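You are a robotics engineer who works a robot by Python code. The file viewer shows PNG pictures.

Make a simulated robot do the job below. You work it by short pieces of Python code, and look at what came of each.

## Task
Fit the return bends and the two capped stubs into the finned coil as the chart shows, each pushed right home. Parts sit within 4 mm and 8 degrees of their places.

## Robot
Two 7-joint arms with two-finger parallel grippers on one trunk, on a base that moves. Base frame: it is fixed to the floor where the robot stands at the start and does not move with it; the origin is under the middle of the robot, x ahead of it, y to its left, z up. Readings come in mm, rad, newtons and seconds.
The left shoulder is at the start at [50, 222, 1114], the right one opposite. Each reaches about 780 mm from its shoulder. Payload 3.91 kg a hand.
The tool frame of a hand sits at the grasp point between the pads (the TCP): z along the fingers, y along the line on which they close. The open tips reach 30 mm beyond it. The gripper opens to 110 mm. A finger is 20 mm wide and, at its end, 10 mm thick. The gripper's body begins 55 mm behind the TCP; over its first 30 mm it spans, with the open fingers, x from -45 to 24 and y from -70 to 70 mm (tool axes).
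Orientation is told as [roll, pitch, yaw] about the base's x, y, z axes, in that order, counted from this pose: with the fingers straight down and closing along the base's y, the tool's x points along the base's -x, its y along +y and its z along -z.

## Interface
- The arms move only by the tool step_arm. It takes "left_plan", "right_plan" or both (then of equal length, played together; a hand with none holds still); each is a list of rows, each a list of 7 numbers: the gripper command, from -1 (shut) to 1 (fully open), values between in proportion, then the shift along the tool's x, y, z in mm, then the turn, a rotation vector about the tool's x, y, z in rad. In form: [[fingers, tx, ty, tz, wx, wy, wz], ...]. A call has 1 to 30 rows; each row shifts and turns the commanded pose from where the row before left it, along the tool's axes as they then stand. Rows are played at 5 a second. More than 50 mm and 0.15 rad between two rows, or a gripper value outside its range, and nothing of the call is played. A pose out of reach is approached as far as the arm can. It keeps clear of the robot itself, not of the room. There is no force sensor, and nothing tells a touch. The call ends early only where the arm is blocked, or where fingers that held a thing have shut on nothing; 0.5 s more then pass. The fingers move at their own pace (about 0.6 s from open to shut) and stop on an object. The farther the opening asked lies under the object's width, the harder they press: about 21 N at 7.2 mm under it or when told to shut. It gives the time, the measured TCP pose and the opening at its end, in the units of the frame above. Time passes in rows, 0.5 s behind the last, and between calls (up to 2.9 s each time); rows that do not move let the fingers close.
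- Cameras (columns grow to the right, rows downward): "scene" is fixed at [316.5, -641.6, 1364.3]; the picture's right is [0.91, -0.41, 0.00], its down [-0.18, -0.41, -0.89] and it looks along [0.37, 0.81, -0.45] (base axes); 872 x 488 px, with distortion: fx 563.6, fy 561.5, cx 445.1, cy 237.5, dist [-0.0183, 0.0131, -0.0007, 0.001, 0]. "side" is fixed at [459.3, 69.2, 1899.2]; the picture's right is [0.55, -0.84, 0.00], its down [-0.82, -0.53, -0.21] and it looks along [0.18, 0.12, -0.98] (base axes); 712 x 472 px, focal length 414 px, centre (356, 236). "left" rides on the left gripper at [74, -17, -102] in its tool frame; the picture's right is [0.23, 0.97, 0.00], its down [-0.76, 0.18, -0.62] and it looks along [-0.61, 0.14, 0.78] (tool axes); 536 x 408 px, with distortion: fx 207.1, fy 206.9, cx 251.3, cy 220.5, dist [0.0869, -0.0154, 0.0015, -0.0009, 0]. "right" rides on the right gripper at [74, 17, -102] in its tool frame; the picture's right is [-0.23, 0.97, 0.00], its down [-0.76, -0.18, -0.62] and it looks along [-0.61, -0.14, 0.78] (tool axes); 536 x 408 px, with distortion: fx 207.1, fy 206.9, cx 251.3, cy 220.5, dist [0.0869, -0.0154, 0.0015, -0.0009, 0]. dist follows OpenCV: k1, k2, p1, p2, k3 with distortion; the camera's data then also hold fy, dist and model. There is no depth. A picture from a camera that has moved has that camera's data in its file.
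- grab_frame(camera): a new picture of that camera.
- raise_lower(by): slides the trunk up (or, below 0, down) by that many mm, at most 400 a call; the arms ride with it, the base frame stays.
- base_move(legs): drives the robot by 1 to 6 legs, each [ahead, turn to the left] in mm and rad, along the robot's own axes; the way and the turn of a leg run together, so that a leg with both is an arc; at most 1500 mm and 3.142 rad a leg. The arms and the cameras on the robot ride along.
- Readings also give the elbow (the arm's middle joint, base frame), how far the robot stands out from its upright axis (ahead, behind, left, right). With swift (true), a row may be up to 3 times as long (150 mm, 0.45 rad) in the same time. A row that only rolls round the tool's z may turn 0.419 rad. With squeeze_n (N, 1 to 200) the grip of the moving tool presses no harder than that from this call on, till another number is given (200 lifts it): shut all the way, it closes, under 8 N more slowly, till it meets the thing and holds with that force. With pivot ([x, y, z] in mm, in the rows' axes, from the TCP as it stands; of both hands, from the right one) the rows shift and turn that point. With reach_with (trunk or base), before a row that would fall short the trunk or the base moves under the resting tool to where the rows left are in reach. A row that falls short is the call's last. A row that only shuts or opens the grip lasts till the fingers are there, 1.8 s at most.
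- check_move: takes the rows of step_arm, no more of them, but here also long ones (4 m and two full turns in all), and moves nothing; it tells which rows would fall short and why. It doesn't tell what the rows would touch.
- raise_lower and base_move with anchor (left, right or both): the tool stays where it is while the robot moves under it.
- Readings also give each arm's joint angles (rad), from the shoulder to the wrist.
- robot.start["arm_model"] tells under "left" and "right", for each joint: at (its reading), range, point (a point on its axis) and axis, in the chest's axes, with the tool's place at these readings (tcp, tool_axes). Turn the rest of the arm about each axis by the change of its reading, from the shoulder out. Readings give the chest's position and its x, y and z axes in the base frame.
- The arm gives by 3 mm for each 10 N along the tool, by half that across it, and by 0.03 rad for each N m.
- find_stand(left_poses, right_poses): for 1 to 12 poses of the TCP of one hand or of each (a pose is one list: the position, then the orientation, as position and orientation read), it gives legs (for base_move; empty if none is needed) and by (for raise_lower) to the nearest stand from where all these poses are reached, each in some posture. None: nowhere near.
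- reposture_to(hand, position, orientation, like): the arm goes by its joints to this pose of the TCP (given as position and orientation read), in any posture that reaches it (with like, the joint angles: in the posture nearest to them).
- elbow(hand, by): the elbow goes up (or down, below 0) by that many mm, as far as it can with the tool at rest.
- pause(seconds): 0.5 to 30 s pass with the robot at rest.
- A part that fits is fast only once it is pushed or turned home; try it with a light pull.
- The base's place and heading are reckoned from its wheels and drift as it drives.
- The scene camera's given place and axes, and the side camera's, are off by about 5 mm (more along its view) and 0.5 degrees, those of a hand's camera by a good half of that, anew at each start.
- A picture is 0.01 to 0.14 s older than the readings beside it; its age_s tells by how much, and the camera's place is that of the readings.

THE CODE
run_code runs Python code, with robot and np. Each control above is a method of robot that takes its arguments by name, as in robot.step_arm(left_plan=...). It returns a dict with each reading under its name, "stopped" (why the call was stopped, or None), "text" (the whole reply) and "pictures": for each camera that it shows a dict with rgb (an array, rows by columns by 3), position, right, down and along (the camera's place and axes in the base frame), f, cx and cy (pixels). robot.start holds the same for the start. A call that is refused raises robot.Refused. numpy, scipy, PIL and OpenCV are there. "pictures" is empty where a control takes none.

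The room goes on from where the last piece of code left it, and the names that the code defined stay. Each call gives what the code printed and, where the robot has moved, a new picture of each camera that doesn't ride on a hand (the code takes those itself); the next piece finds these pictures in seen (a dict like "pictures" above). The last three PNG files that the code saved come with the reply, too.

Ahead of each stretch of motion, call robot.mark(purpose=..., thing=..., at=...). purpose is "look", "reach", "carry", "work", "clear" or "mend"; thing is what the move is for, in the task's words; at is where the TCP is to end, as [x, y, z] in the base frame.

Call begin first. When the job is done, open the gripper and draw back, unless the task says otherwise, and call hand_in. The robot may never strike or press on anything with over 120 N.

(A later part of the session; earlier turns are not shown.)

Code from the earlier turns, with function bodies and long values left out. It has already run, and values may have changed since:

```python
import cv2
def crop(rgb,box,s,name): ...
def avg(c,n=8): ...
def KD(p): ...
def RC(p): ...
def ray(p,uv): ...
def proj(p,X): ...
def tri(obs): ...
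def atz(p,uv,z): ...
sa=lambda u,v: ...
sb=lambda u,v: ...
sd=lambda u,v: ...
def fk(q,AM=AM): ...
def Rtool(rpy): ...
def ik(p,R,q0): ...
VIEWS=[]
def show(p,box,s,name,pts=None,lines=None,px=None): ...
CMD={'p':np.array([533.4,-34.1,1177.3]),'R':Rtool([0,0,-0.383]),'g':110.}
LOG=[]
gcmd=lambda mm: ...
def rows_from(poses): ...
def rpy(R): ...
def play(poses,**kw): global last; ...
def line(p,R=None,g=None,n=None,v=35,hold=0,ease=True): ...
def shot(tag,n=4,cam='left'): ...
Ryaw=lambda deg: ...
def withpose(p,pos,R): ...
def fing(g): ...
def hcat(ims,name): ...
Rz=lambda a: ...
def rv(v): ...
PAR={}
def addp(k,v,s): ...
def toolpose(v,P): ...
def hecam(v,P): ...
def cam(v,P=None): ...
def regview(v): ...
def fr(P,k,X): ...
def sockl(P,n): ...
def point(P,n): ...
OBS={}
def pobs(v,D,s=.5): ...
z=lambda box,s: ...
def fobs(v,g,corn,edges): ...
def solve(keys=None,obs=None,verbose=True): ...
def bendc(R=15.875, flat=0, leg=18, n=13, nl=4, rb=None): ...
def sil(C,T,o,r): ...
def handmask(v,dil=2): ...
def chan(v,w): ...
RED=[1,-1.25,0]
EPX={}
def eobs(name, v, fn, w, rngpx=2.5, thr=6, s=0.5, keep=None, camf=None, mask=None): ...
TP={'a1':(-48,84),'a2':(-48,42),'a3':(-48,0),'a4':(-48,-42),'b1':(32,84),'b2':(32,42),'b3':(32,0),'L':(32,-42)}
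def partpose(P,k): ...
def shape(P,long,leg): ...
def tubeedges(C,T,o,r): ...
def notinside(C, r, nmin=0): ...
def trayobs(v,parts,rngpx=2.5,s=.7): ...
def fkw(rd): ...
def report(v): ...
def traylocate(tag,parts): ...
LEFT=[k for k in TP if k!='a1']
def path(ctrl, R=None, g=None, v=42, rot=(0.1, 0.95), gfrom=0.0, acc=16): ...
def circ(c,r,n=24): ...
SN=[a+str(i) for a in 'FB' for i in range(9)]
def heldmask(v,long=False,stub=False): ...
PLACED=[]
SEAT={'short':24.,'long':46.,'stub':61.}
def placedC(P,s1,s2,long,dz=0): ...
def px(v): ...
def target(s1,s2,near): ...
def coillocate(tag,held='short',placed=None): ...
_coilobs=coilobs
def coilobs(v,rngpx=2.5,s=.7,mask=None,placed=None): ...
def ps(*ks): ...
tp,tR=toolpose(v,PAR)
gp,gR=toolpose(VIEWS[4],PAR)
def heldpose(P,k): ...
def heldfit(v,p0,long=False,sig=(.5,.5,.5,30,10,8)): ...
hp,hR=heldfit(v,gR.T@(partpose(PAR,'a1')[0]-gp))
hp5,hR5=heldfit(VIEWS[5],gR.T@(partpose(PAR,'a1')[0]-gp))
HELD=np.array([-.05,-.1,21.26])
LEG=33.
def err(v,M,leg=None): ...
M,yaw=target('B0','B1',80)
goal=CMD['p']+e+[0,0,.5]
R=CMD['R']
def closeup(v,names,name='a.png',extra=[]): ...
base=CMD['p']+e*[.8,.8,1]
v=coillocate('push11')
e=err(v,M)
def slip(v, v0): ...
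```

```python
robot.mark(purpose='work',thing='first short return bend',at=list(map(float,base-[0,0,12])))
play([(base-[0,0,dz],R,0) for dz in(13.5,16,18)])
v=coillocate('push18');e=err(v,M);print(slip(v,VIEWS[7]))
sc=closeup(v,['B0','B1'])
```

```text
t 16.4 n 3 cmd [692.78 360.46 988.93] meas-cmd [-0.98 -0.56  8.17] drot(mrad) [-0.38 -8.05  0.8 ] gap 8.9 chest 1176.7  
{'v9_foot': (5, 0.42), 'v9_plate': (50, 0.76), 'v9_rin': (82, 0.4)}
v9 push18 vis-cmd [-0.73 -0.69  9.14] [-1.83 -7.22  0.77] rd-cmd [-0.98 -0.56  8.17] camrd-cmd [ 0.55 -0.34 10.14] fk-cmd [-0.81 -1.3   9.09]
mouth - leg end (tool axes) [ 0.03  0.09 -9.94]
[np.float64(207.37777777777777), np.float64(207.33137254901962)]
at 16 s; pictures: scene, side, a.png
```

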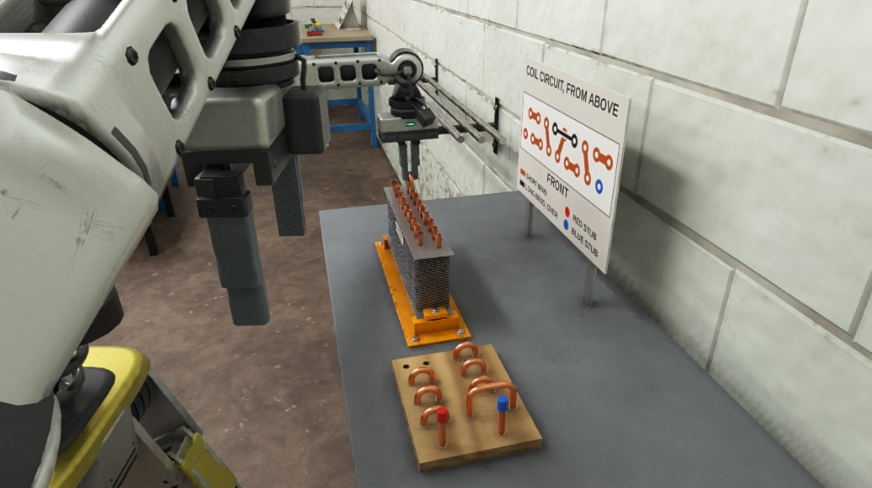

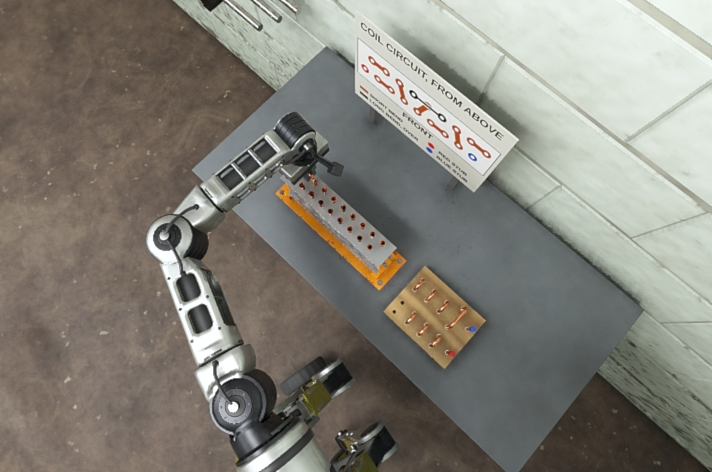

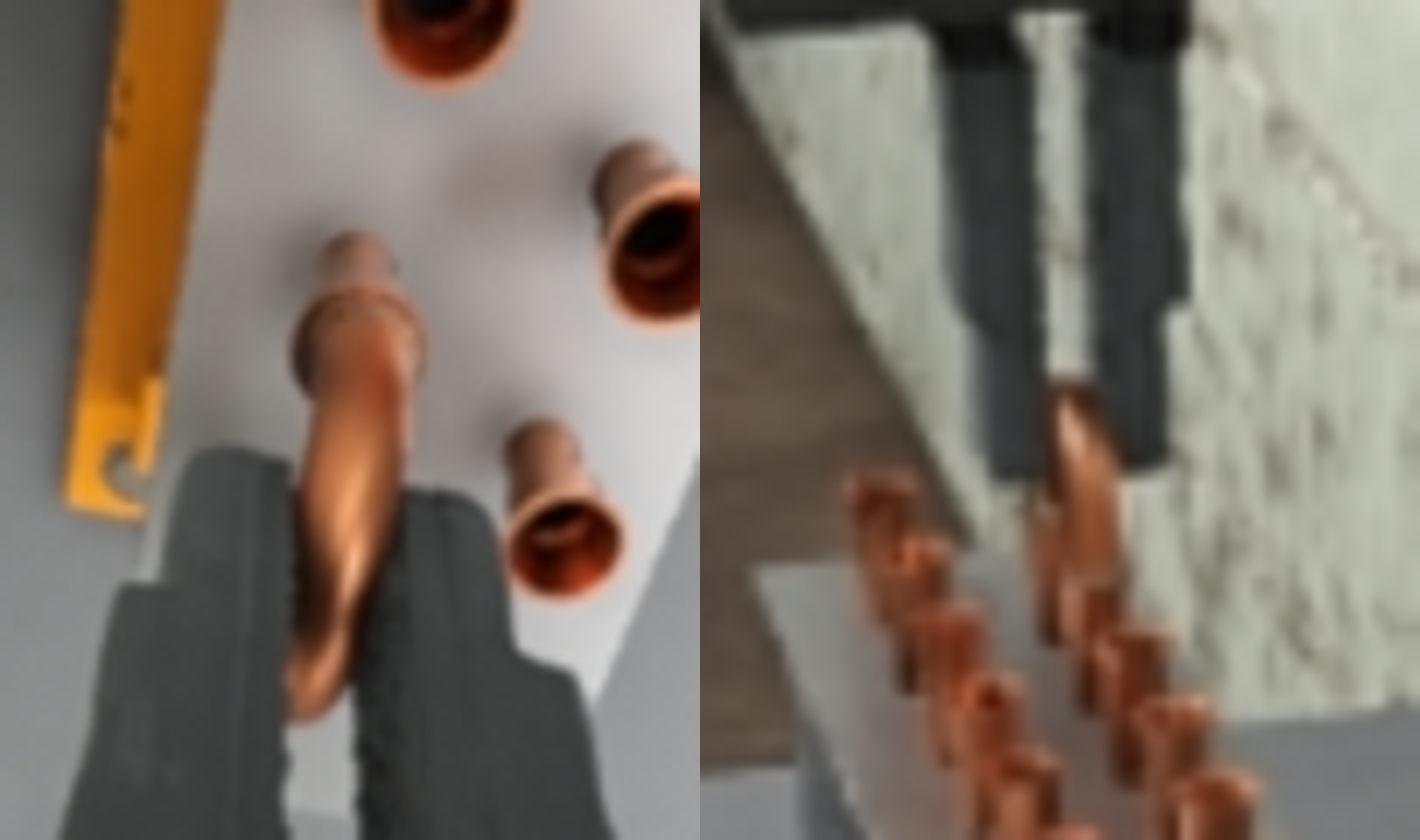

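```python
robot.mark(purpose='work',thing='first short return bend, light pull',at=list(map(float,base-[0,0,10])))
play([(base-[0,0,dz],R,0) for dz in(13,9.5,8)])
v=coillocate('pull2');e=err(v,M);print(slip(v,VIEWS[7]))
sc=closeup(v,['B0','B1'])
```

```text
t 17.1 n 3 cmd [692.78 360.46 998.93] meas-cmd [-0.38 -0.26 -1.63] drot(mrad) [-2.61  2.49 -2.2 ] gap 8.9 chest 1175.2  
{'v10_foot': (5, 0.43), 'v10_plate': (49, 0.7), 'v10_rin': (83, 0.42)}
v10 pull2 vis-cmd [-0.12 -0.46 -0.71] [-2.61  2.91 -0.64] rd-cmd [-0.38 -0.26 -1.63] camrd-cmd [ 2.28 -0.12  0.51] fk-cmd [-0.42 -1.12 -1.48]
mouth - leg end (tool axes) [ 0.24  0.22 -9.78]
[np.float64(207.37777777777777), np.float64(207.35214007782102)]
at 17 s; pictures: scene, side, a.png
```

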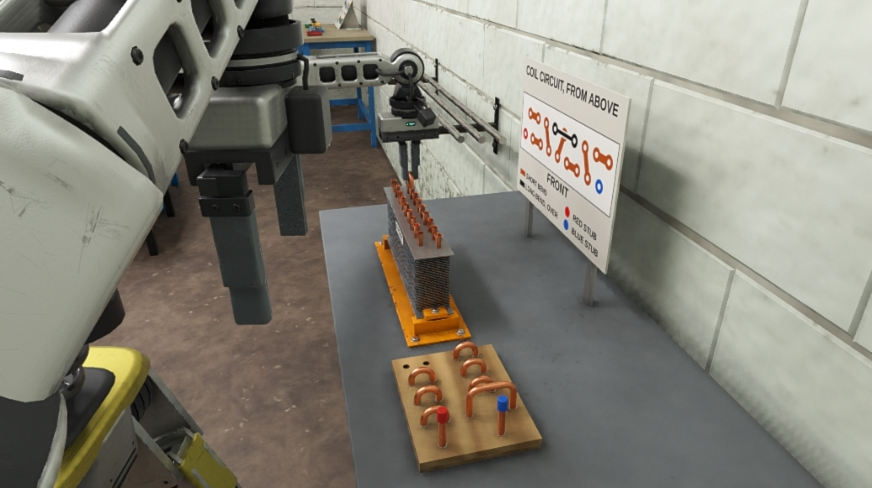

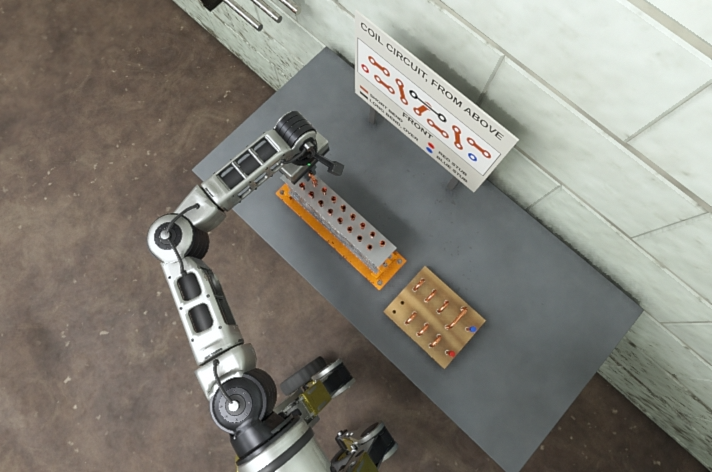

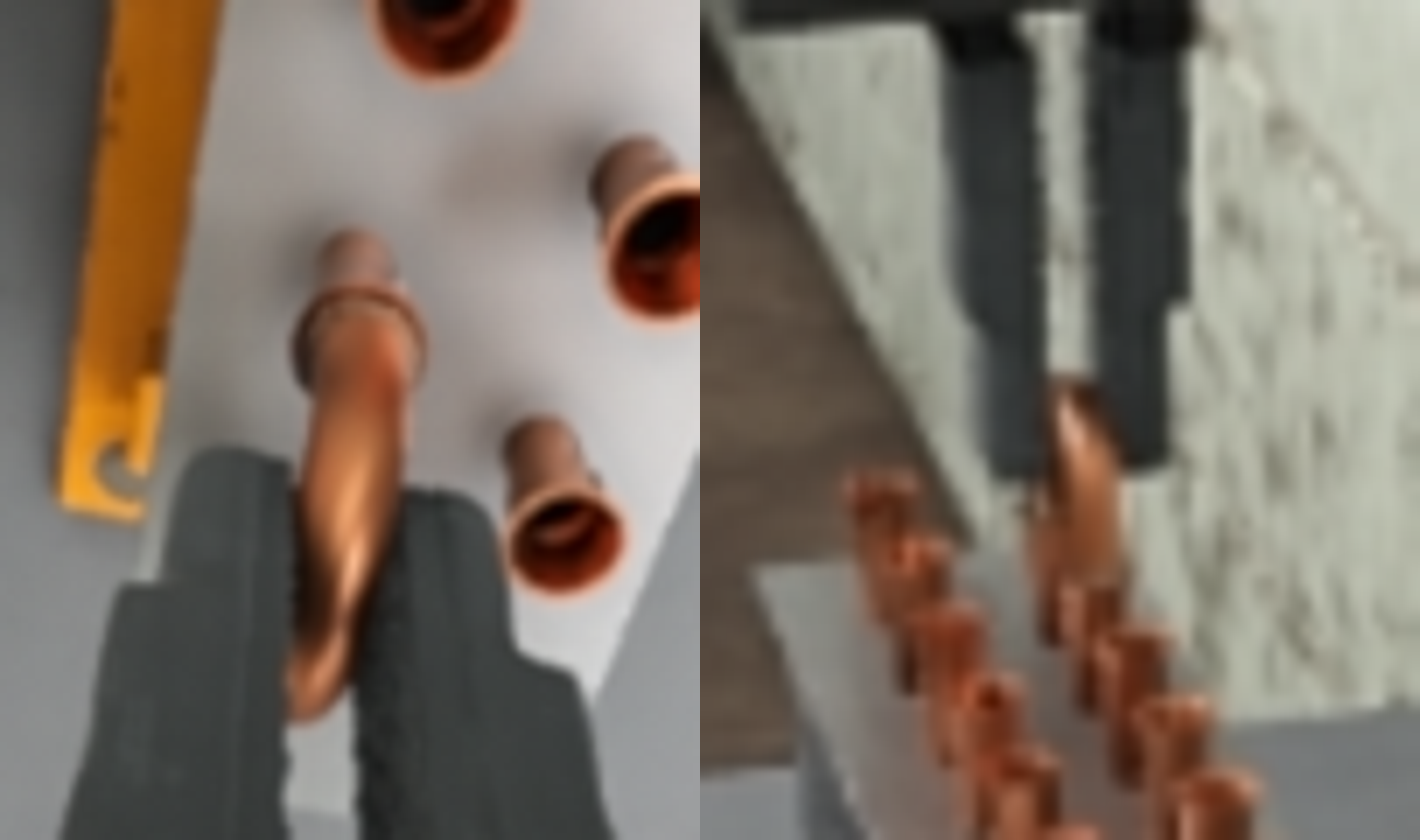

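```python
from scipy.spatial import cKDTree
SEAT['short']=23.1;SEAT['long']=45.2
PLACED.append(('B0','B1',False))
STUBS=['red','blue']
def obstacles(skip=()):
    X=[];Rr=[]
    def add(C,r): X.append(np.array(C).reshape(-1,3));Rr.append(np.full(len(X[-1]),r))
    a,b=PAR['plate']/2
    add(fr(PAR,'coil',[[x,y,zz] for x in np.linspace(-a,a,10) for y in np.linspace(-b,b,45) for zz in np.arange(0,-150,-8)]),0)
    for n in SN:
        if n not in skip: add([point(PAR,n)-[0,0,7]],7.2)
    for q in PLACED:
        if q[0] not in skip: add(placedC(PAR,*q)[0],4.8 if q[1] else 7.5)
    for k in LEFT:
        if k not in skip:
            p,R=partpose(PAR,k);add(shape(PAR,k=='L',30 if k=='L' else 8)[0]@R.T+p,4.8)
            if k=='L': add([p],4.8)
    for k in STUBS:
        if k not in skip: add([PAR[k]-[0,0,zz] for zz in np.arange(5,60,5)],7.5)
    return np.vstack(X),np.concatenate(Rr)
def handpts(g,held):
    X=[[x,s*(g/2+y),zz] for x in(-10,0,10) for s in(-1,1) for zz in np.arange(30,-56,-5) for y in(0,10 if zz>6 else 16)]
    X+=[[x,y,zz] for x in np.linspace(-45,24,8) for y in np.linspace(-72,72,15) for zz in(-55,-90)]
    X+=[[x,y,-85] for x in(60,85,110) for y in(-40,-17,5)]
    if held=='short': X+=[[x,0,zz] for x in(-20,20) for zz in(35,45,55)]
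    if held=='long': X+=[[x,0,zz] for x in(-36,36) for zz in(35,50,65,77)]
    if held=='stub': X+=[[x,y,zz] for x,y in((5,0),(-5,0),(0,5),(0,-5)) for zz in np.arange(35,STUBEND+1,5)]
    return np.array(X,float)
def clearance(ps,held=None,skip=()):
    O,r=obstacles(skip);t=cKDTree(O);out=[];prev=CMD['p']
    for p,R,g in ps:
        H=handpts(max(g,9),held)@R.T;dd,i=t.query(np.vstack([H+p,H+(p+prev)/2]));out.append((dd-r[i]).min());prev=p
    print('clear',np.round(out).astype(int));return np.array(out)
addp('hole',[5.2],[.6])
_trayobs=trayobs
def trayobs(v,parts,rngpx=2.5,s=.7):
    _trayobs(v,parts,rngpx,s)
    gone=[k for k in v.get('gone',[])]
    if not gone: return
    th=np.tile(np.linspace(0,2*np.pi,13)[:-1],2*len(gone));N=np.c_[np.cos(th),np.sin(th),0*th];T=np.c_[-np.sin(th),np.cos(th),0*th]
    def fn(P,o):
        G=P['tgrid'];C=np.array([[(G[0] if k[0]=='a' else G[1])+sx*P['grid'][0]*(1 if k=='L' else .5),TP[k][1]/42*G[2]+G[3],0] for k in gone for sx in(-1,1)]).repeat(12,0)
        X=fr(P,'tray',C)+N*P['hole'][0];return X,X+T*.1,X+N*.1
    eobs(v['id']+'_hole',v,fn,[-.3,-.59,-.11],rngpx,thr=12,s=s,mask=v.get('mask'))
def traylocate(tag,parts):
    v=shot(tag);regview(v);v['gone']=[k for k in TP if k not in LEFT]
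    for it in range(3):
        trayobs(v,parts,3.5 if it==0 else 2);solve([v['id'],'hole'],[k for k in OBS if k.startswith(v['id']+'_')],verbose=False)
    print({k:(len(EPX[k]),round(float(np.sqrt(np.mean(OBS[k](PAR)**2))),2)) for k in OBS if k.startswith(v['id']+'_')})
    report(v);return v
OFFT=np.array([-.3,1.,.9])
def release(thing,g=19):
    robot.mark(purpose='clear',thing=thing,at=list(map(float,CMD['p'])))
    play([(CMD['p']-[0,0,1],CMD['R'],g)])
def goto_part(k,thing,top=1052):
    pp,pR=partpose(PAR,k);goal=pp+[0,0,21.3]-OFFT;c=CMD['p']
    ps=path([[c[0],c[1],top-5],[c[0]*.75+goal[0]*.25,c[1]*.75+goal[1]*.25,top],[goal[0],goal[1]+5,top-10],goal+[0,0,60],goal],Ryaw(-9.85),g=24,rot=(.1,.75),gfrom=.3)
    cl=clearance(ps,skip=(k,PLACED[-1][0]));assert cl.min()>1.5
    robot.mark(purpose='reach',thing=thing,at=list(map(float,goal)))
    r=play(ps);assert not r['stopped']
    v=traylocate('at '+k,LEFT)
    solve([v['id'],'p'+k],[o for o in OBS if o.startswith(v['id']+'_') or o.endswith('_'+k)],verbose=False)
    tp,tR=toolpose(v,PAR);pp,pR=partpose(PAR,k);print('part in tool',tR.T@(pp-tp),PAR['p'+k]);return v
release('first short return bend')
v=coillocate('released',held='short');closeup(v,['B0','B1'],'b.png')
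v=goto_part('b1','second short return bend')
show(v,(0,0,400,260),3,'a.png',px=px(v))
```

```text
t 17.8 n 1 cmd [692.78 360.46 997.93] meas-cmd [-0.98 -0.16 -0.03] drot(mrad) [-2.61  2.48 -0.2 ] gap 18.7 chest 1175.5  
{'v11_foot': (5, 0.36), 'v11_plate': (49, 0.59), 'v11_rin': (79, 0.41)}
v11 released vis-cmd [-1.09  0.44  0.7 ] [-3.93  2.64  0.43] rd-cmd [-0.98 -0.16 -0.03] camrd-cmd [-0.37  1.77  1.74] fk-cmd [-1.44  0.52 -0.24]
clear [19 32 52 65 66 66 65 64 64 62 60 65 76 78 75 59 35 18 14 14]
t 22.2 n 20 cmd [641.08  -6.5  840.86] meas-cmd [-0.08  0.8   0.34] drot(mrad) [ 0.98 -0.17 -5.09] gap 24.1 chest 1175.6  
{'v12_a2': (13, 0.54), 'v12_a3': (6, 0.67), 'v12_b1': (27, 0.32), 'v12_b2': (30, 0.78), 'v12_b3': (36, 0.46), 'v12_L': (36, 0.32), 'v12_tray': (31, 0.53), 'v12_hole': (12, 0.23)}
v12 at b1 vis-cmd [ 0.63  1.48 -0.11] [ 2.14  1.27 -2.58] rd-cmd [-0.08  0.8   0.34] camrd-cmd [1.8  1.85 0.74] fk-cmd [-0.09  0.47 -0.43]
part in tool [ 0.81 -0.69 20.3 ] [ 0.03  0.05 -0.01 -2.7  -0.05  1.66]
at 22 s; pictures: scene, side, b.png, a.png
```

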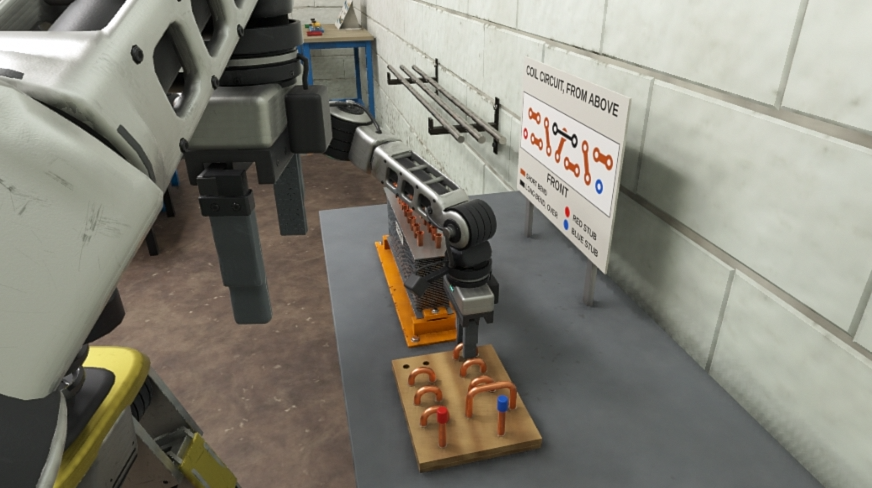

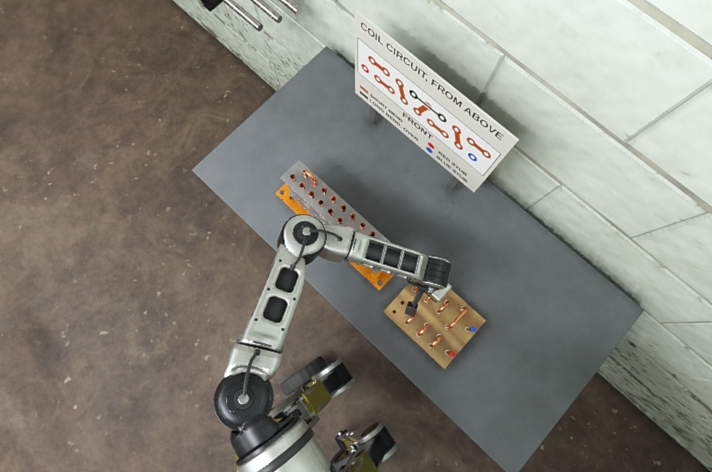

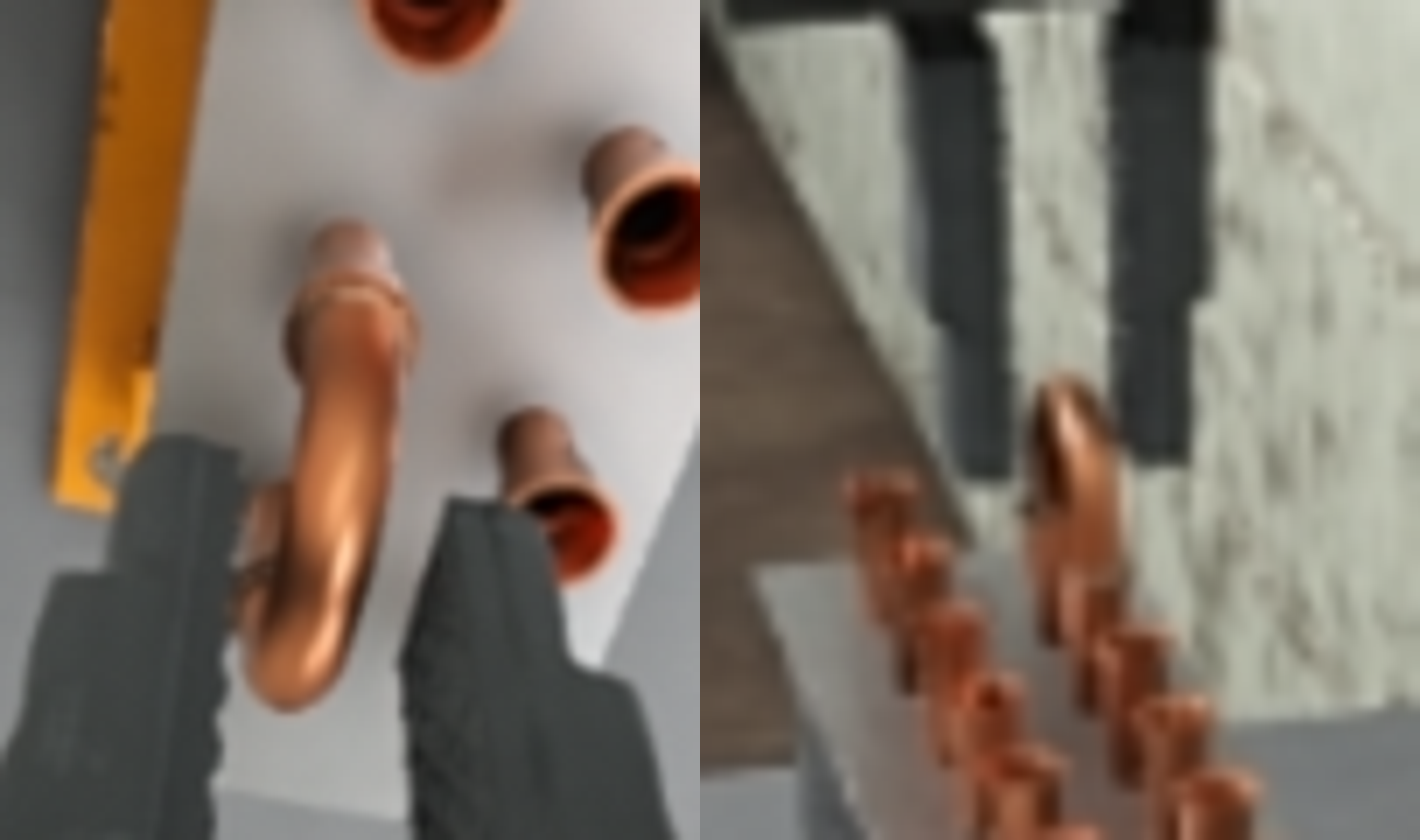

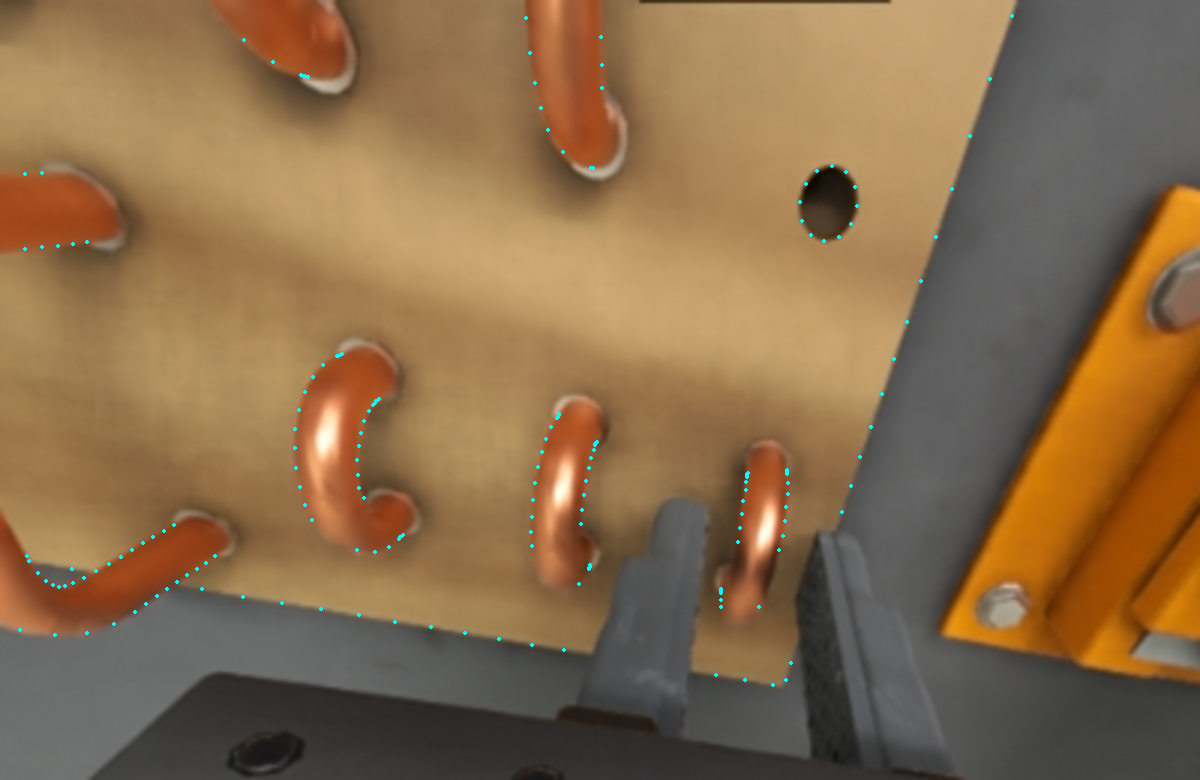

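```python
def grip(k,v):
    global HELD
    tp,tR=toolpose(v,PAR);pp,pR=partpose(PAR,k);tgt=CMD['p']+(pp-(tp+tR@[0,0,21.3]))
    r=play([(tgt,CMD['R'],12),(tgt,CMD['R'],0)]);LEFT.remove(k)
    w=shot('grip '+k);regview(w);w['gone']=[j for j in TP if j not in LEFT and j!=k];w['mask']=heldmask(w,k=='L')
    for it in range(3):
        trayobs(w,LEFT,3.5 if it==0 else 2);solve([w['id']],[o for o in OBS if o.startswith(w['id']+'_')],verbose=False)
    report(w);tp,tR=toolpose(w,PAR);h=tR.T@(pp-tp);print('held',h);HELD=np.array([h[0],-.1,h[2]]);assert 7.5<r['left_finger_gap']<10.5
    return w
OFFC=np.array([0,-.5,1.])
def carry(s1,s2,near,thing,held='short',top=1056,leg=33.,hov=7):
    global M,yaw
    M,yaw=target(s1,s2,near);R=Ryaw(yaw);goal=M-R@(HELD+[0,0,leg])+[0,0,hov]-OFFC;c=CMD['p']
    ps=path([c+[0,0,70],[c[0],c[1]+5,top-5],[c[0]*.25+goal[0]*.75,c[1]*.25+goal[1]*.75,top],[goal[0],goal[1],top-8],goal],R,rot=(.15,.88))
    ps=ps[:-1]+[((ps[-2][0]+3*ps[-1][0])/4,R,0),ps[-1]]
    cl=clearance(ps,held,skip=(s1,s2));assert cl.min()>3
    robot.mark(purpose='carry',thing=thing,at=list(map(float,goal-[0,0,hov])))
    r=play(ps);assert not r['stopped']
    v=coillocate('hover '+s1,held);return v,err(v,M,leg)
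vg=grip('b1',v)
v,e=carry('F1','F2',80,'second short return bend');print(slip(v,VIEWS[7]),slip(vg,VIEWS[4]))
sc=closeup(v,['F1','F2']);show(cam(v),(130,0,400,260),4,'b.png',px=px(v))
```

```text
t 22.7 n 2 cmd [640.17  -7.04 841.87] meas-cmd [-0.97  0.04  0.53] drot(mrad) [ 0.98 -0.17 -5.09] gap 9.1 chest 1175.6  
v13 grip b1 vis-cmd [-0.13  0.62 -0.34] [ 2.59  0.99 -2.45] rd-cmd [-0.97  0.04  0.53] camrd-cmd [-0.77 -0.69  0.14] fk-cmd [-1.55 -0.68 -1.06]
held [-0.59  0.97 21.07]
clear [21 23 34 58 83 86 75 65 46 45 45 46 46 46 34 23 14 11 11]
t 26.9 n 19 cmd [ 662.39  348.71 1013.82] meas-cmd [ 0.01 -1.21  0.58] drot(mrad) [ 1.8  -1.33  0.95] gap 9.1 chest 1175.5  
{'v14_foot': (5, 0.47), 'v14_plate': (61, 0.41), 'v14_rin': (63, 0.4)}
v14 hover F1 vis-cmd [ 0.16 -0.96  0.7 ] [ 1.02 -1.42  1.15] rd-cmd [ 0.01 -1.21  0.58] camrd-cmd [0.5  0.   0.99] fk-cmd [-0.55 -1.06 -0.27]
mouth - leg end (tool axes) [-0.35  0.31  6.7 ]
[np.float64(207.37777777777777), np.float64(207.46183206106872)] [np.float64(207.48130841121494), np.float64(206.46)]
at 27 s; pictures: scene, side, a.png, b.png
```

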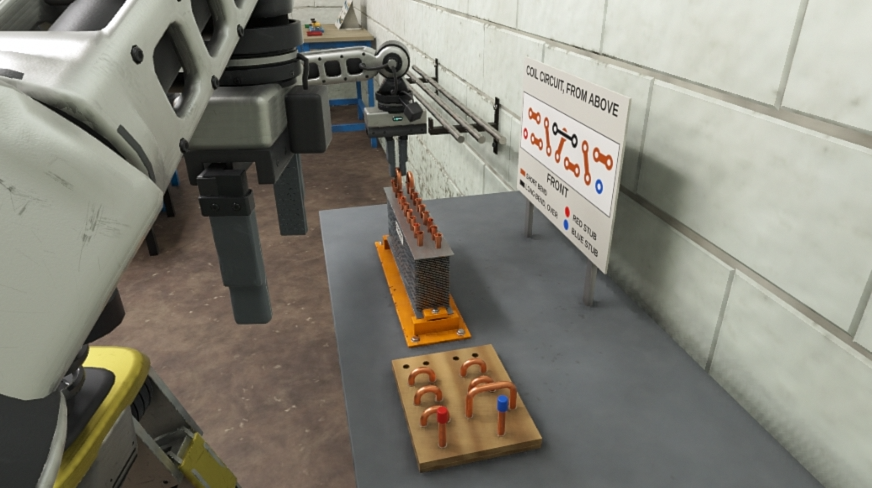

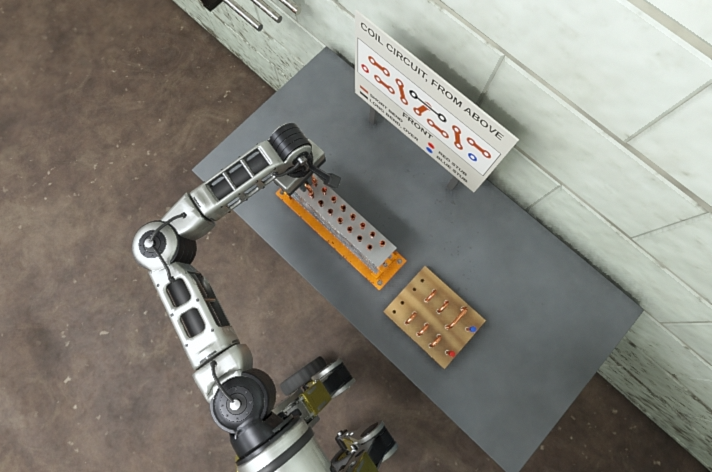

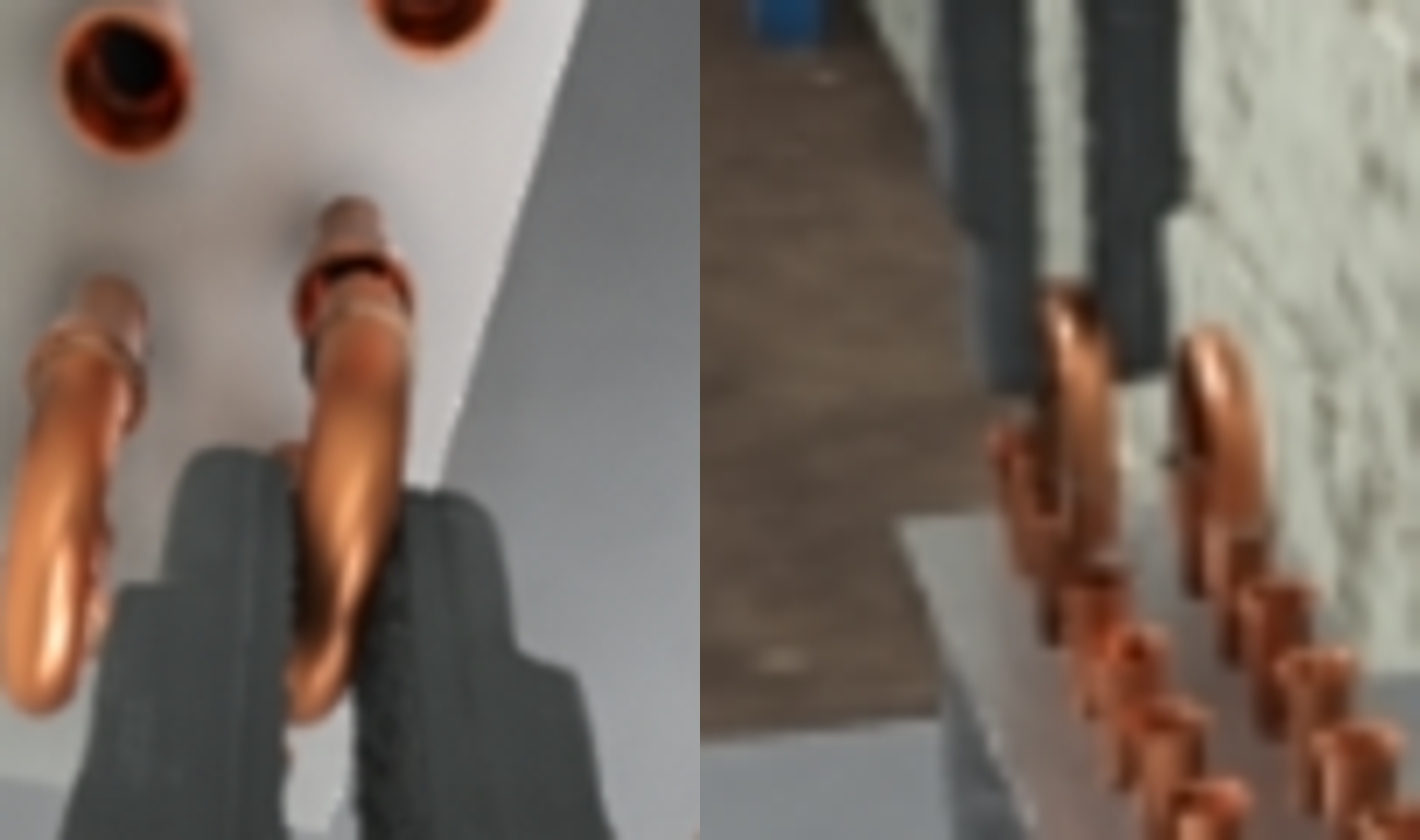

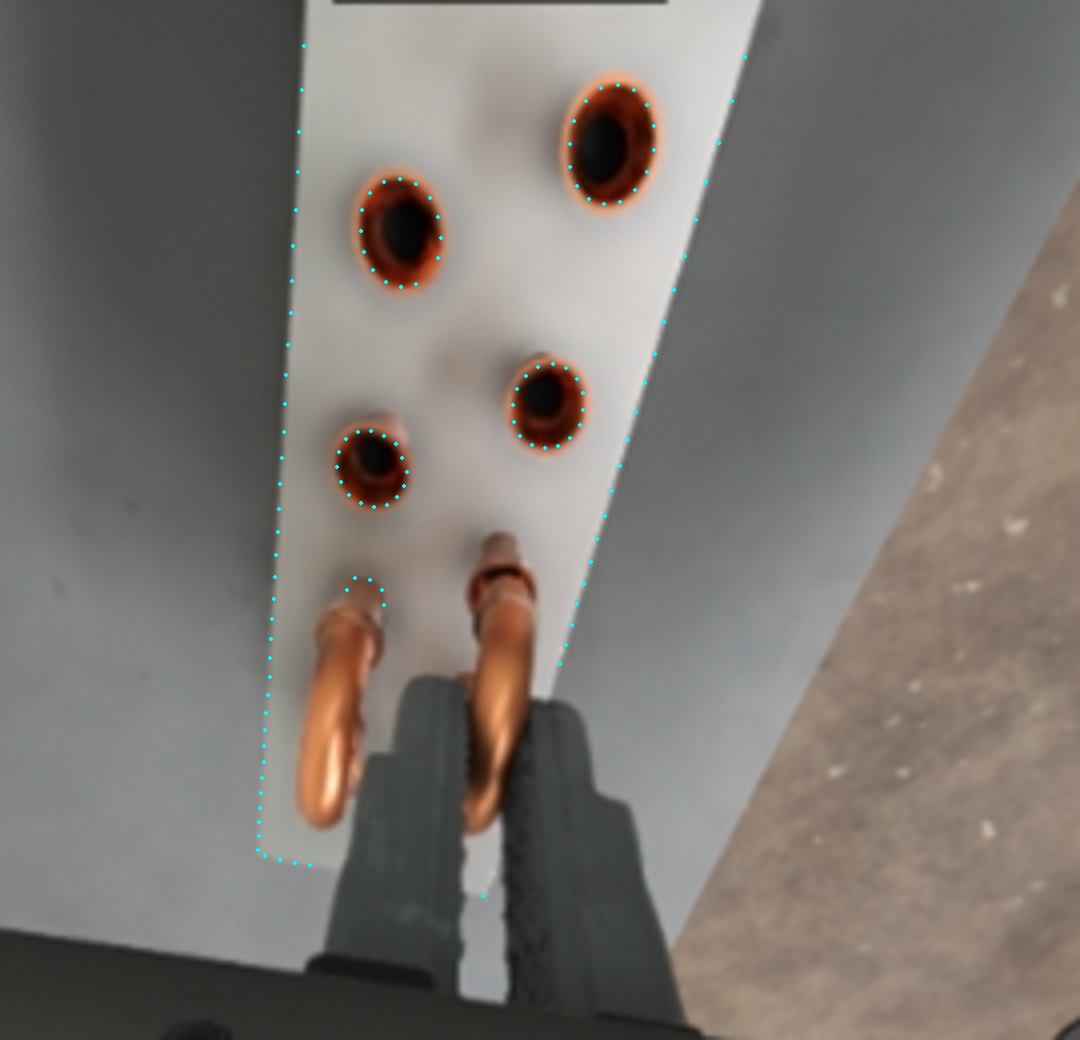

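```python
def refine_held(v):
    s=slip(v,VIEWS[7]);dx=(-(s[1]-s[0])-.75*(HELD[2]-21.26))/1.13-.05
    print('held x: tray',HELD[0],'picture',dx)
    if abs(dx-HELD[0])<1.2: HELD[0]=(dx+HELD[0])/2
    else: print('!!! disagree')
def push(e,thing,held='short',leg=33.,over=17.5):
    global base
    base=CMD['p']+e;R=CMD['R'];h=-e[2]
    robot.mark(purpose='work',thing=thing,at=list(map(float,base-[0,0,10])))
    r=play([(base-[0,0,dz],R,0) for dz in([-h*.6,-h*.2] if h>2 else [])+[1,3.5,7,11,15,over]]);assert not r['stopped']
    v=coillocate('pushed',held);return v,err(v,M,leg)
def pull(thing,held='short',leg=33.,to=8):
    robot.mark(purpose='work',thing=thing+', light pull',at=list(map(float,base-[0,0,10])))
    r=play([(base-[0,0,dz],CMD['R'],0) for dz in(to+5,to+1.5,to)]);assert not r['stopped']
    v=coillocate('pulled',held);return v,err(v,M,leg)
refine_held(v);e=err(v,M)
v,e=push(e,'second short return bend');print(slip(v,VIEWS[7]));sc=closeup(v,['F1','F2'])
if e[2]>9.3:
    v,e=pull('second short return bend');print(slip(v,VIEWS[7]));sc=closeup(v,['F1','F2'],'b.png')
```

```text
held x: tray -0.5921984052151665 picture 0.001658598672043557
mouth - leg end (tool axes) [-0.65  0.31  6.7 ]
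t 28.6 n 8 cmd [662.2  349.41 989.62] meas-cmd [ 0.3  -1.31  7.58] drot(mrad) [-0.37 -8.05  1.95] gap 9.1 chest 1176.0  
{'v15_foot': (5, 0.53), 'v15_plate': (57, 0.5), 'v15_rin': (63, 0.53)}
v15 pushed vis-cmd [ 0.05 -0.6   8.12] [-0.68 -8.09  1.  ] rd-cmd [ 0.3  -1.31  7.58] camrd-cmd [2.01 0.17 8.17] fk-cmd [-0.68  0.47  7.26]
mouth - leg end (tool axes) [  0.3    0.13 -10.08]
[np.float64(207.37777777777777), np.float64(207.5)]
t 29.6 n 3 cmd [662.2  349.41 999.12] meas-cmd [ 1.4  -0.81 -1.32] drot(mrad) [-0.68 -3.94 -0.05] gap 9.1 chest 1175.7  
{'v16_foot': (5, 0.36), 'v16_plate': (57, 0.45), 'v16_rin': (64, 0.51)}
v16 pulled vis-cmd [ 0.15 -0.47  0.08] [-1.15 -3.51 -1.05] rd-cmd [ 1.4  -0.81 -1.32] camrd-cmd [0.61 1.42 0.44] fk-cmd [ 0.25 -0.83 -0.35]
mouth - leg end (tool axes) [ 0.39  0.01 -8.62]
[np.float64(207.37777777777777), np.float64(207.46727272727273)]
at 30 s; pictures: scene, side, a.png, b.png
```

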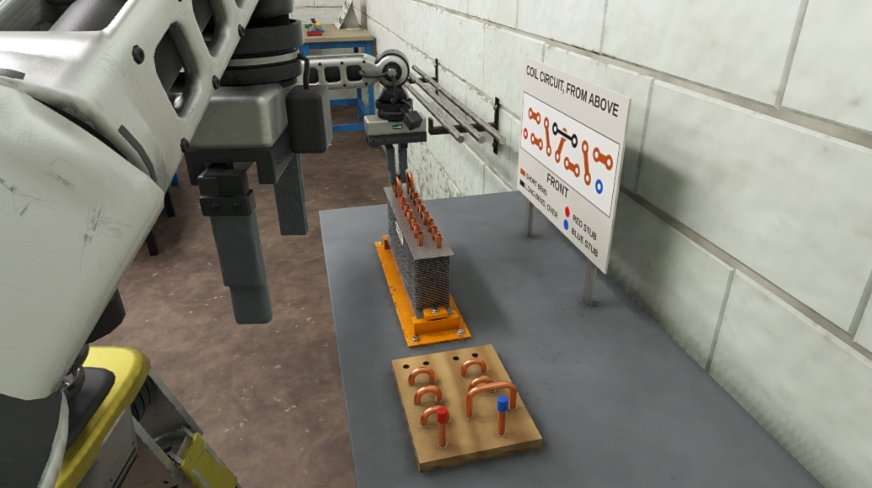

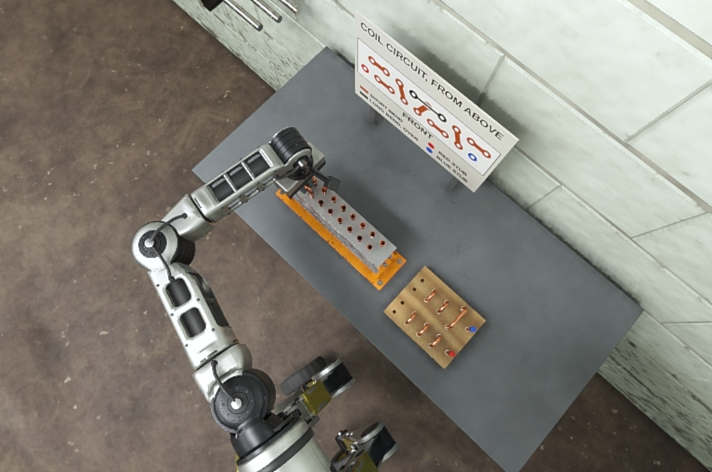

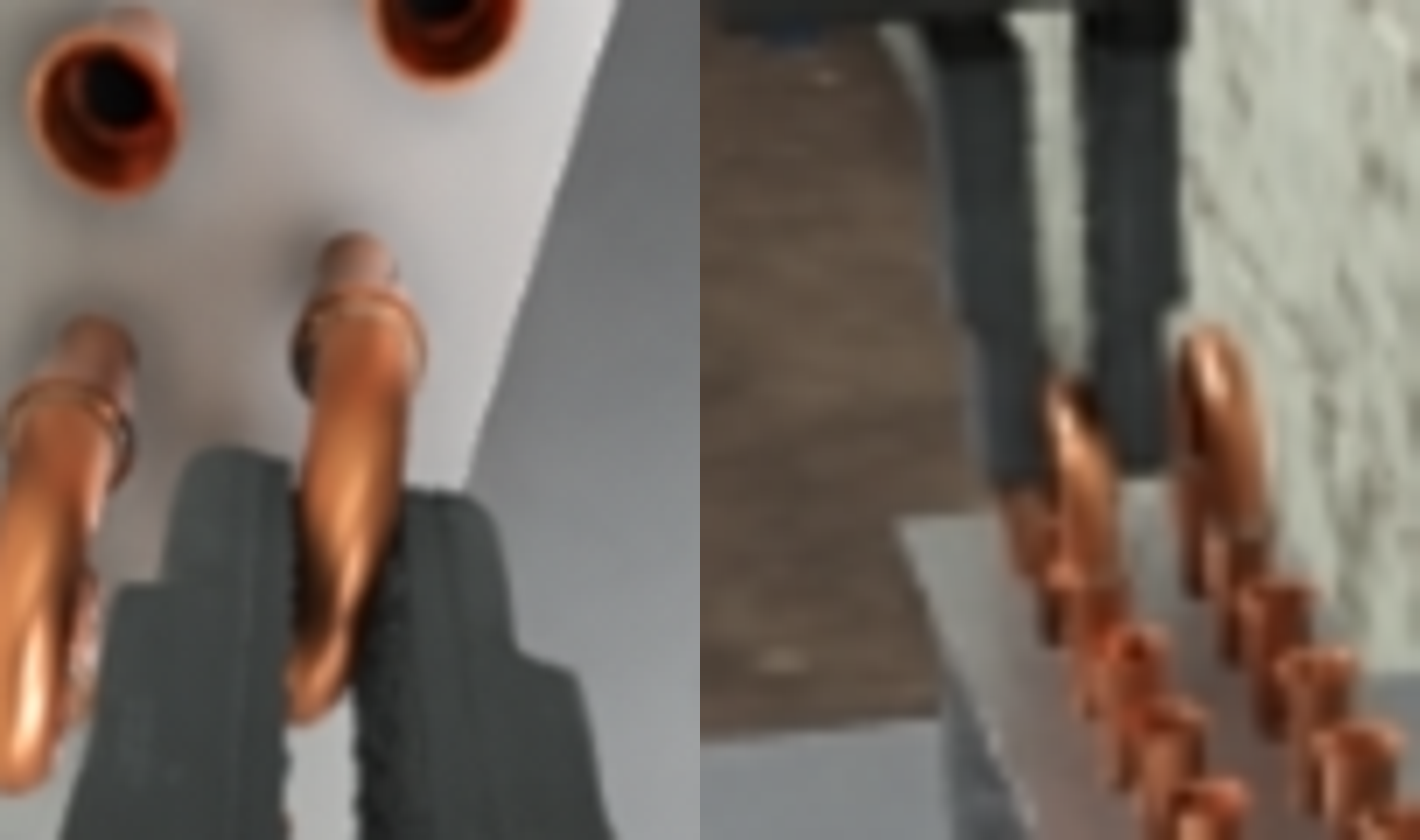

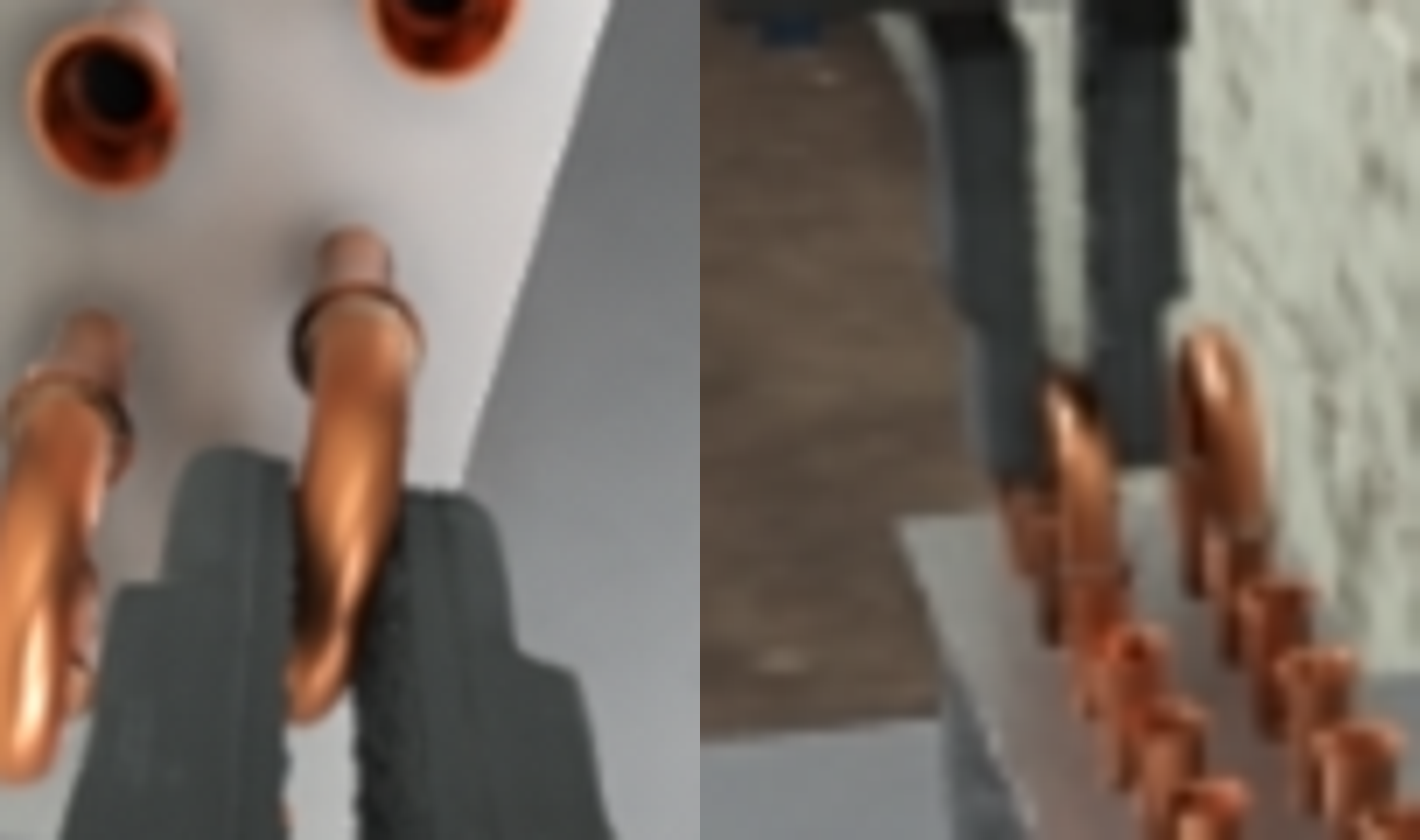

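```python
v=coillocate('rest');e=err(v,M);print(slip(v,VIEWS[7]))
for c,rd in LOG[4:]: print(rd['clock'],c['p'],rd['chest position'],np.array(rd['chest axes'][2])*1000,rd['right_position'],rd['robot x, y, heading'],rd['trunk travel left (down, up)'])
print(last['text'])
```

```text
{'v17_foot': (5, 0.39), 'v17_plate': (57, 0.45), 'v17_rin': (64, 0.5)}
v17 rest vis-cmd [ 0.15 -0.48  0.1 ] [-1.08 -3.55 -1.07] rd-cmd [ 1.4  -0.81 -1.32] camrd-cmd [0.61 1.42 0.44] fk-cmd [ 0.25 -0.83 -0.35]
mouth - leg end (tool axes) [ 0.39  0.01 -8.6 ]
[np.float64(207.37777777777777), np.float64(207.42395437262357)]
11.3 [ 645.  170. 1050.] [130.3, -26.2, 1175.6] [   0.    0. 1000.] [350.5, -289.0, 1200.9] [129.9, -24.6, -0.385] [-416.0, 66.0]
13.5 [ 691.11  358.69 1015.85] [130.3, -26.2, 1175.6] [   0.    0. 1000.] [350.5, -289.0, 1200.9] [129.9, -24.6, -0.385] [-416.0, 66.0]
14.3 [ 692.67  361.22 1007.41] [130.4, -26.2, 1175.6] [   0.     0.1 1000. ] [350.6, -288.9, 1200.9] [129.9, -24.6, -0.385] [-416.0, 66.0]
15.6 [692.78 360.46 995.93] [130.4, -26.3, 1175.6] [   0.1   -0.1 1000. ] [350.6, -289.1, 1200.8] [129.9, -24.6, -0.385] [-418.0, 65.0]
16.4 [692.78 360.46 988.93] [128.6, -27.8, 1176.7] [  -1.5   -1.  1000. ] [349.3, -287.5, 1200.8] [129.9, -24.6, -0.385] [-418.0, 65.0]
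17.1 [692.78 360.46 998.93] [129.7, -26.5, 1175.2] [   0.1   -0.2 1000. ] [350.1, -287.4, 1200.6] [129.9, -24.7, -0.385] [-418.0, 65.0]
17.8 [692.78 360.46 997.93] [129.6, -26.4, 1175.5] [   0.    -0.1 1000. ] [350.1, -287.1, 1200.8] [129.9, -24.6, -0.385] [-418.0, 65.0]
22.2 [641.08  -6.5  840.86] [129.5, -26.3, 1175.6] [   0.    0. 1000.] [350.1, -287.1, 1200.7] [129.9, -24.6, -0.385] [-418.0, 65.0]
22.7 [640.17  -7.04 841.87] [129.5, -26.3, 1175.6] [   0.    0. 1000.] [350.0, -287.1, 1200.7] [129.9, -24.6, -0.385] [-418.0, 65.0]
26.9 [ 662.39  348.71 1013.82] [129.5, -26.3, 1175.5] [   0.    0. 1000.] [350.1, -287.1, 1200.7] [129.9, -24.6, -0.385] [-418.0, 65.0]
28.6 [662.2  349.41 989.62] [128.4, -26.4, 1176.0] [  -1.3   -0.7 1000. ] [348.6, -288.0, 1200.6] [129.9, -24.6, -0.385] [-418.0, 65.0]
29.6 [662.2  349.41 999.12] [130.2, -25.9, 1175.7] [   0.4   -0.1 1000. ] [350.8, -287.2, 1202.1] [130.0, -24.7, -0.385] [-418.0, 65.0]
clock: 29.6
left_position: [663.6, 348.6, 997.8]
left_orientation: [-0.004, 0.0, 1.399]
left_finger_gap: 9.1
left_joint angles: [1.515, 1.588, -1.473, 1.567, -1.573, 1.607, -1.379]
left_elbow: [384.8, 432.3, 1177.1]
right_position: [350.8, -287.2, 1202.1]
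right_orientation: [-0.001, 0.0, -0.385]
right_finger_gap: 110.1
right_joint angles: [1.908, 0.757, -1.136, 2.053, -0.995, 2.009, -1.658]
right_elbow: [217.6, -509.2, 1261.8]
left joints allow a turn about the tool's z of: [1.571, -4.363]
trunk travel left (down, up): [-418.0, 65.0]
robot x, y, heading: [130.0, -24.7, -0.385]
stands out: [413.0, 293.0, 594.0, 482.0]
chest position: [130.2, -25.9, 1175.7]
chest axes: [[0.9271, -0.3748, -0.0004], [0.3748, 0.9271, -0.0001], [0.0004, -0.0001, 1.0]]
at 30 s; pictures: none, as the robot has not moved
```

```python
def tilt(): print('chest tilt',np.array(last['chest axes'][2][:2])*1000)
base=base+e*[.7,.7,0];R=CMD['R']
robot.mark(purpose='mend',thing='second short return bend',at=list(map(float,base+[0,0,4])))
play([(base+[0,0,dz],R,0) for dz in(-5,-1,2.5,4)]);tilt()
v=coillocate('lifted');e=err(v,M);print(slip(v,VIEWS[7]))
base=CMD['p']+e*[.7,.7,1]
robot.mark(purpose='work',thing='second short return bend',at=list(map(float,base-[0,0,10])))
play([(base-[0,0,dz],R,0) for dz in(-1.5,1.5,5,8,9.5)]);tilt()
v=coillocate('in');e=err(v,M);print(slip(v,VIEWS[7]))
```

```text
t 30.7 n 4 cmd [ 662.13  349.15 1011.12] meas-cmd [-1.13  1.75  0.68] drot(mrad) [ 3.94 -0.68  1.95] gap 9.1 chest 1175.8  
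chest tilt [0. 0.]
{'v18_foot': (5, 0.51), 'v18_plate': (61, 0.45), 'v18_rin': (64, 0.53)}
v18 lifted vis-cmd [0.14 0.97 0.7 ] [ 2.89 -0.47  1.9 ] rd-cmd [-1.13  1.75  0.68] camrd-cmd [2.03 1.38 0.86] fk-cmd [-0.13  1.    0.06]
mouth - leg end (tool axes) [ 1.74 -0.44  4.  ]
[np.float64(207.37777777777777), np.float64(207.3230769230769)]
t 32.0 n 5 cmd [662.23 347.9  997.62] meas-cmd [-0.63 -0.1   1.28] drot(mrad) [ 4.25 -4.79  1.94] gap 9.1 chest 1175.8  
chest tilt [0.1 0.2]
{'v19_foot': (5, 0.29), 'v19_plate': (58, 0.47), 'v19_rin': (64, 0.44)}
v19 in vis-cmd [-0.44  0.54  1.66] [ 3.81 -4.51  1.79] rd-cmd [-0.63 -0.1   1.28] camrd-cmd [0.83 1.1  0.5 ] fk-cmd [-0.32  0.11  1.37]
mouth - leg end (tool axes) [ 0.04 -0.45 -8.53]
[np.float64(207.37777777777777), np.float64(207.37786259541986)]
at 32 s; pictures: scene, side
```

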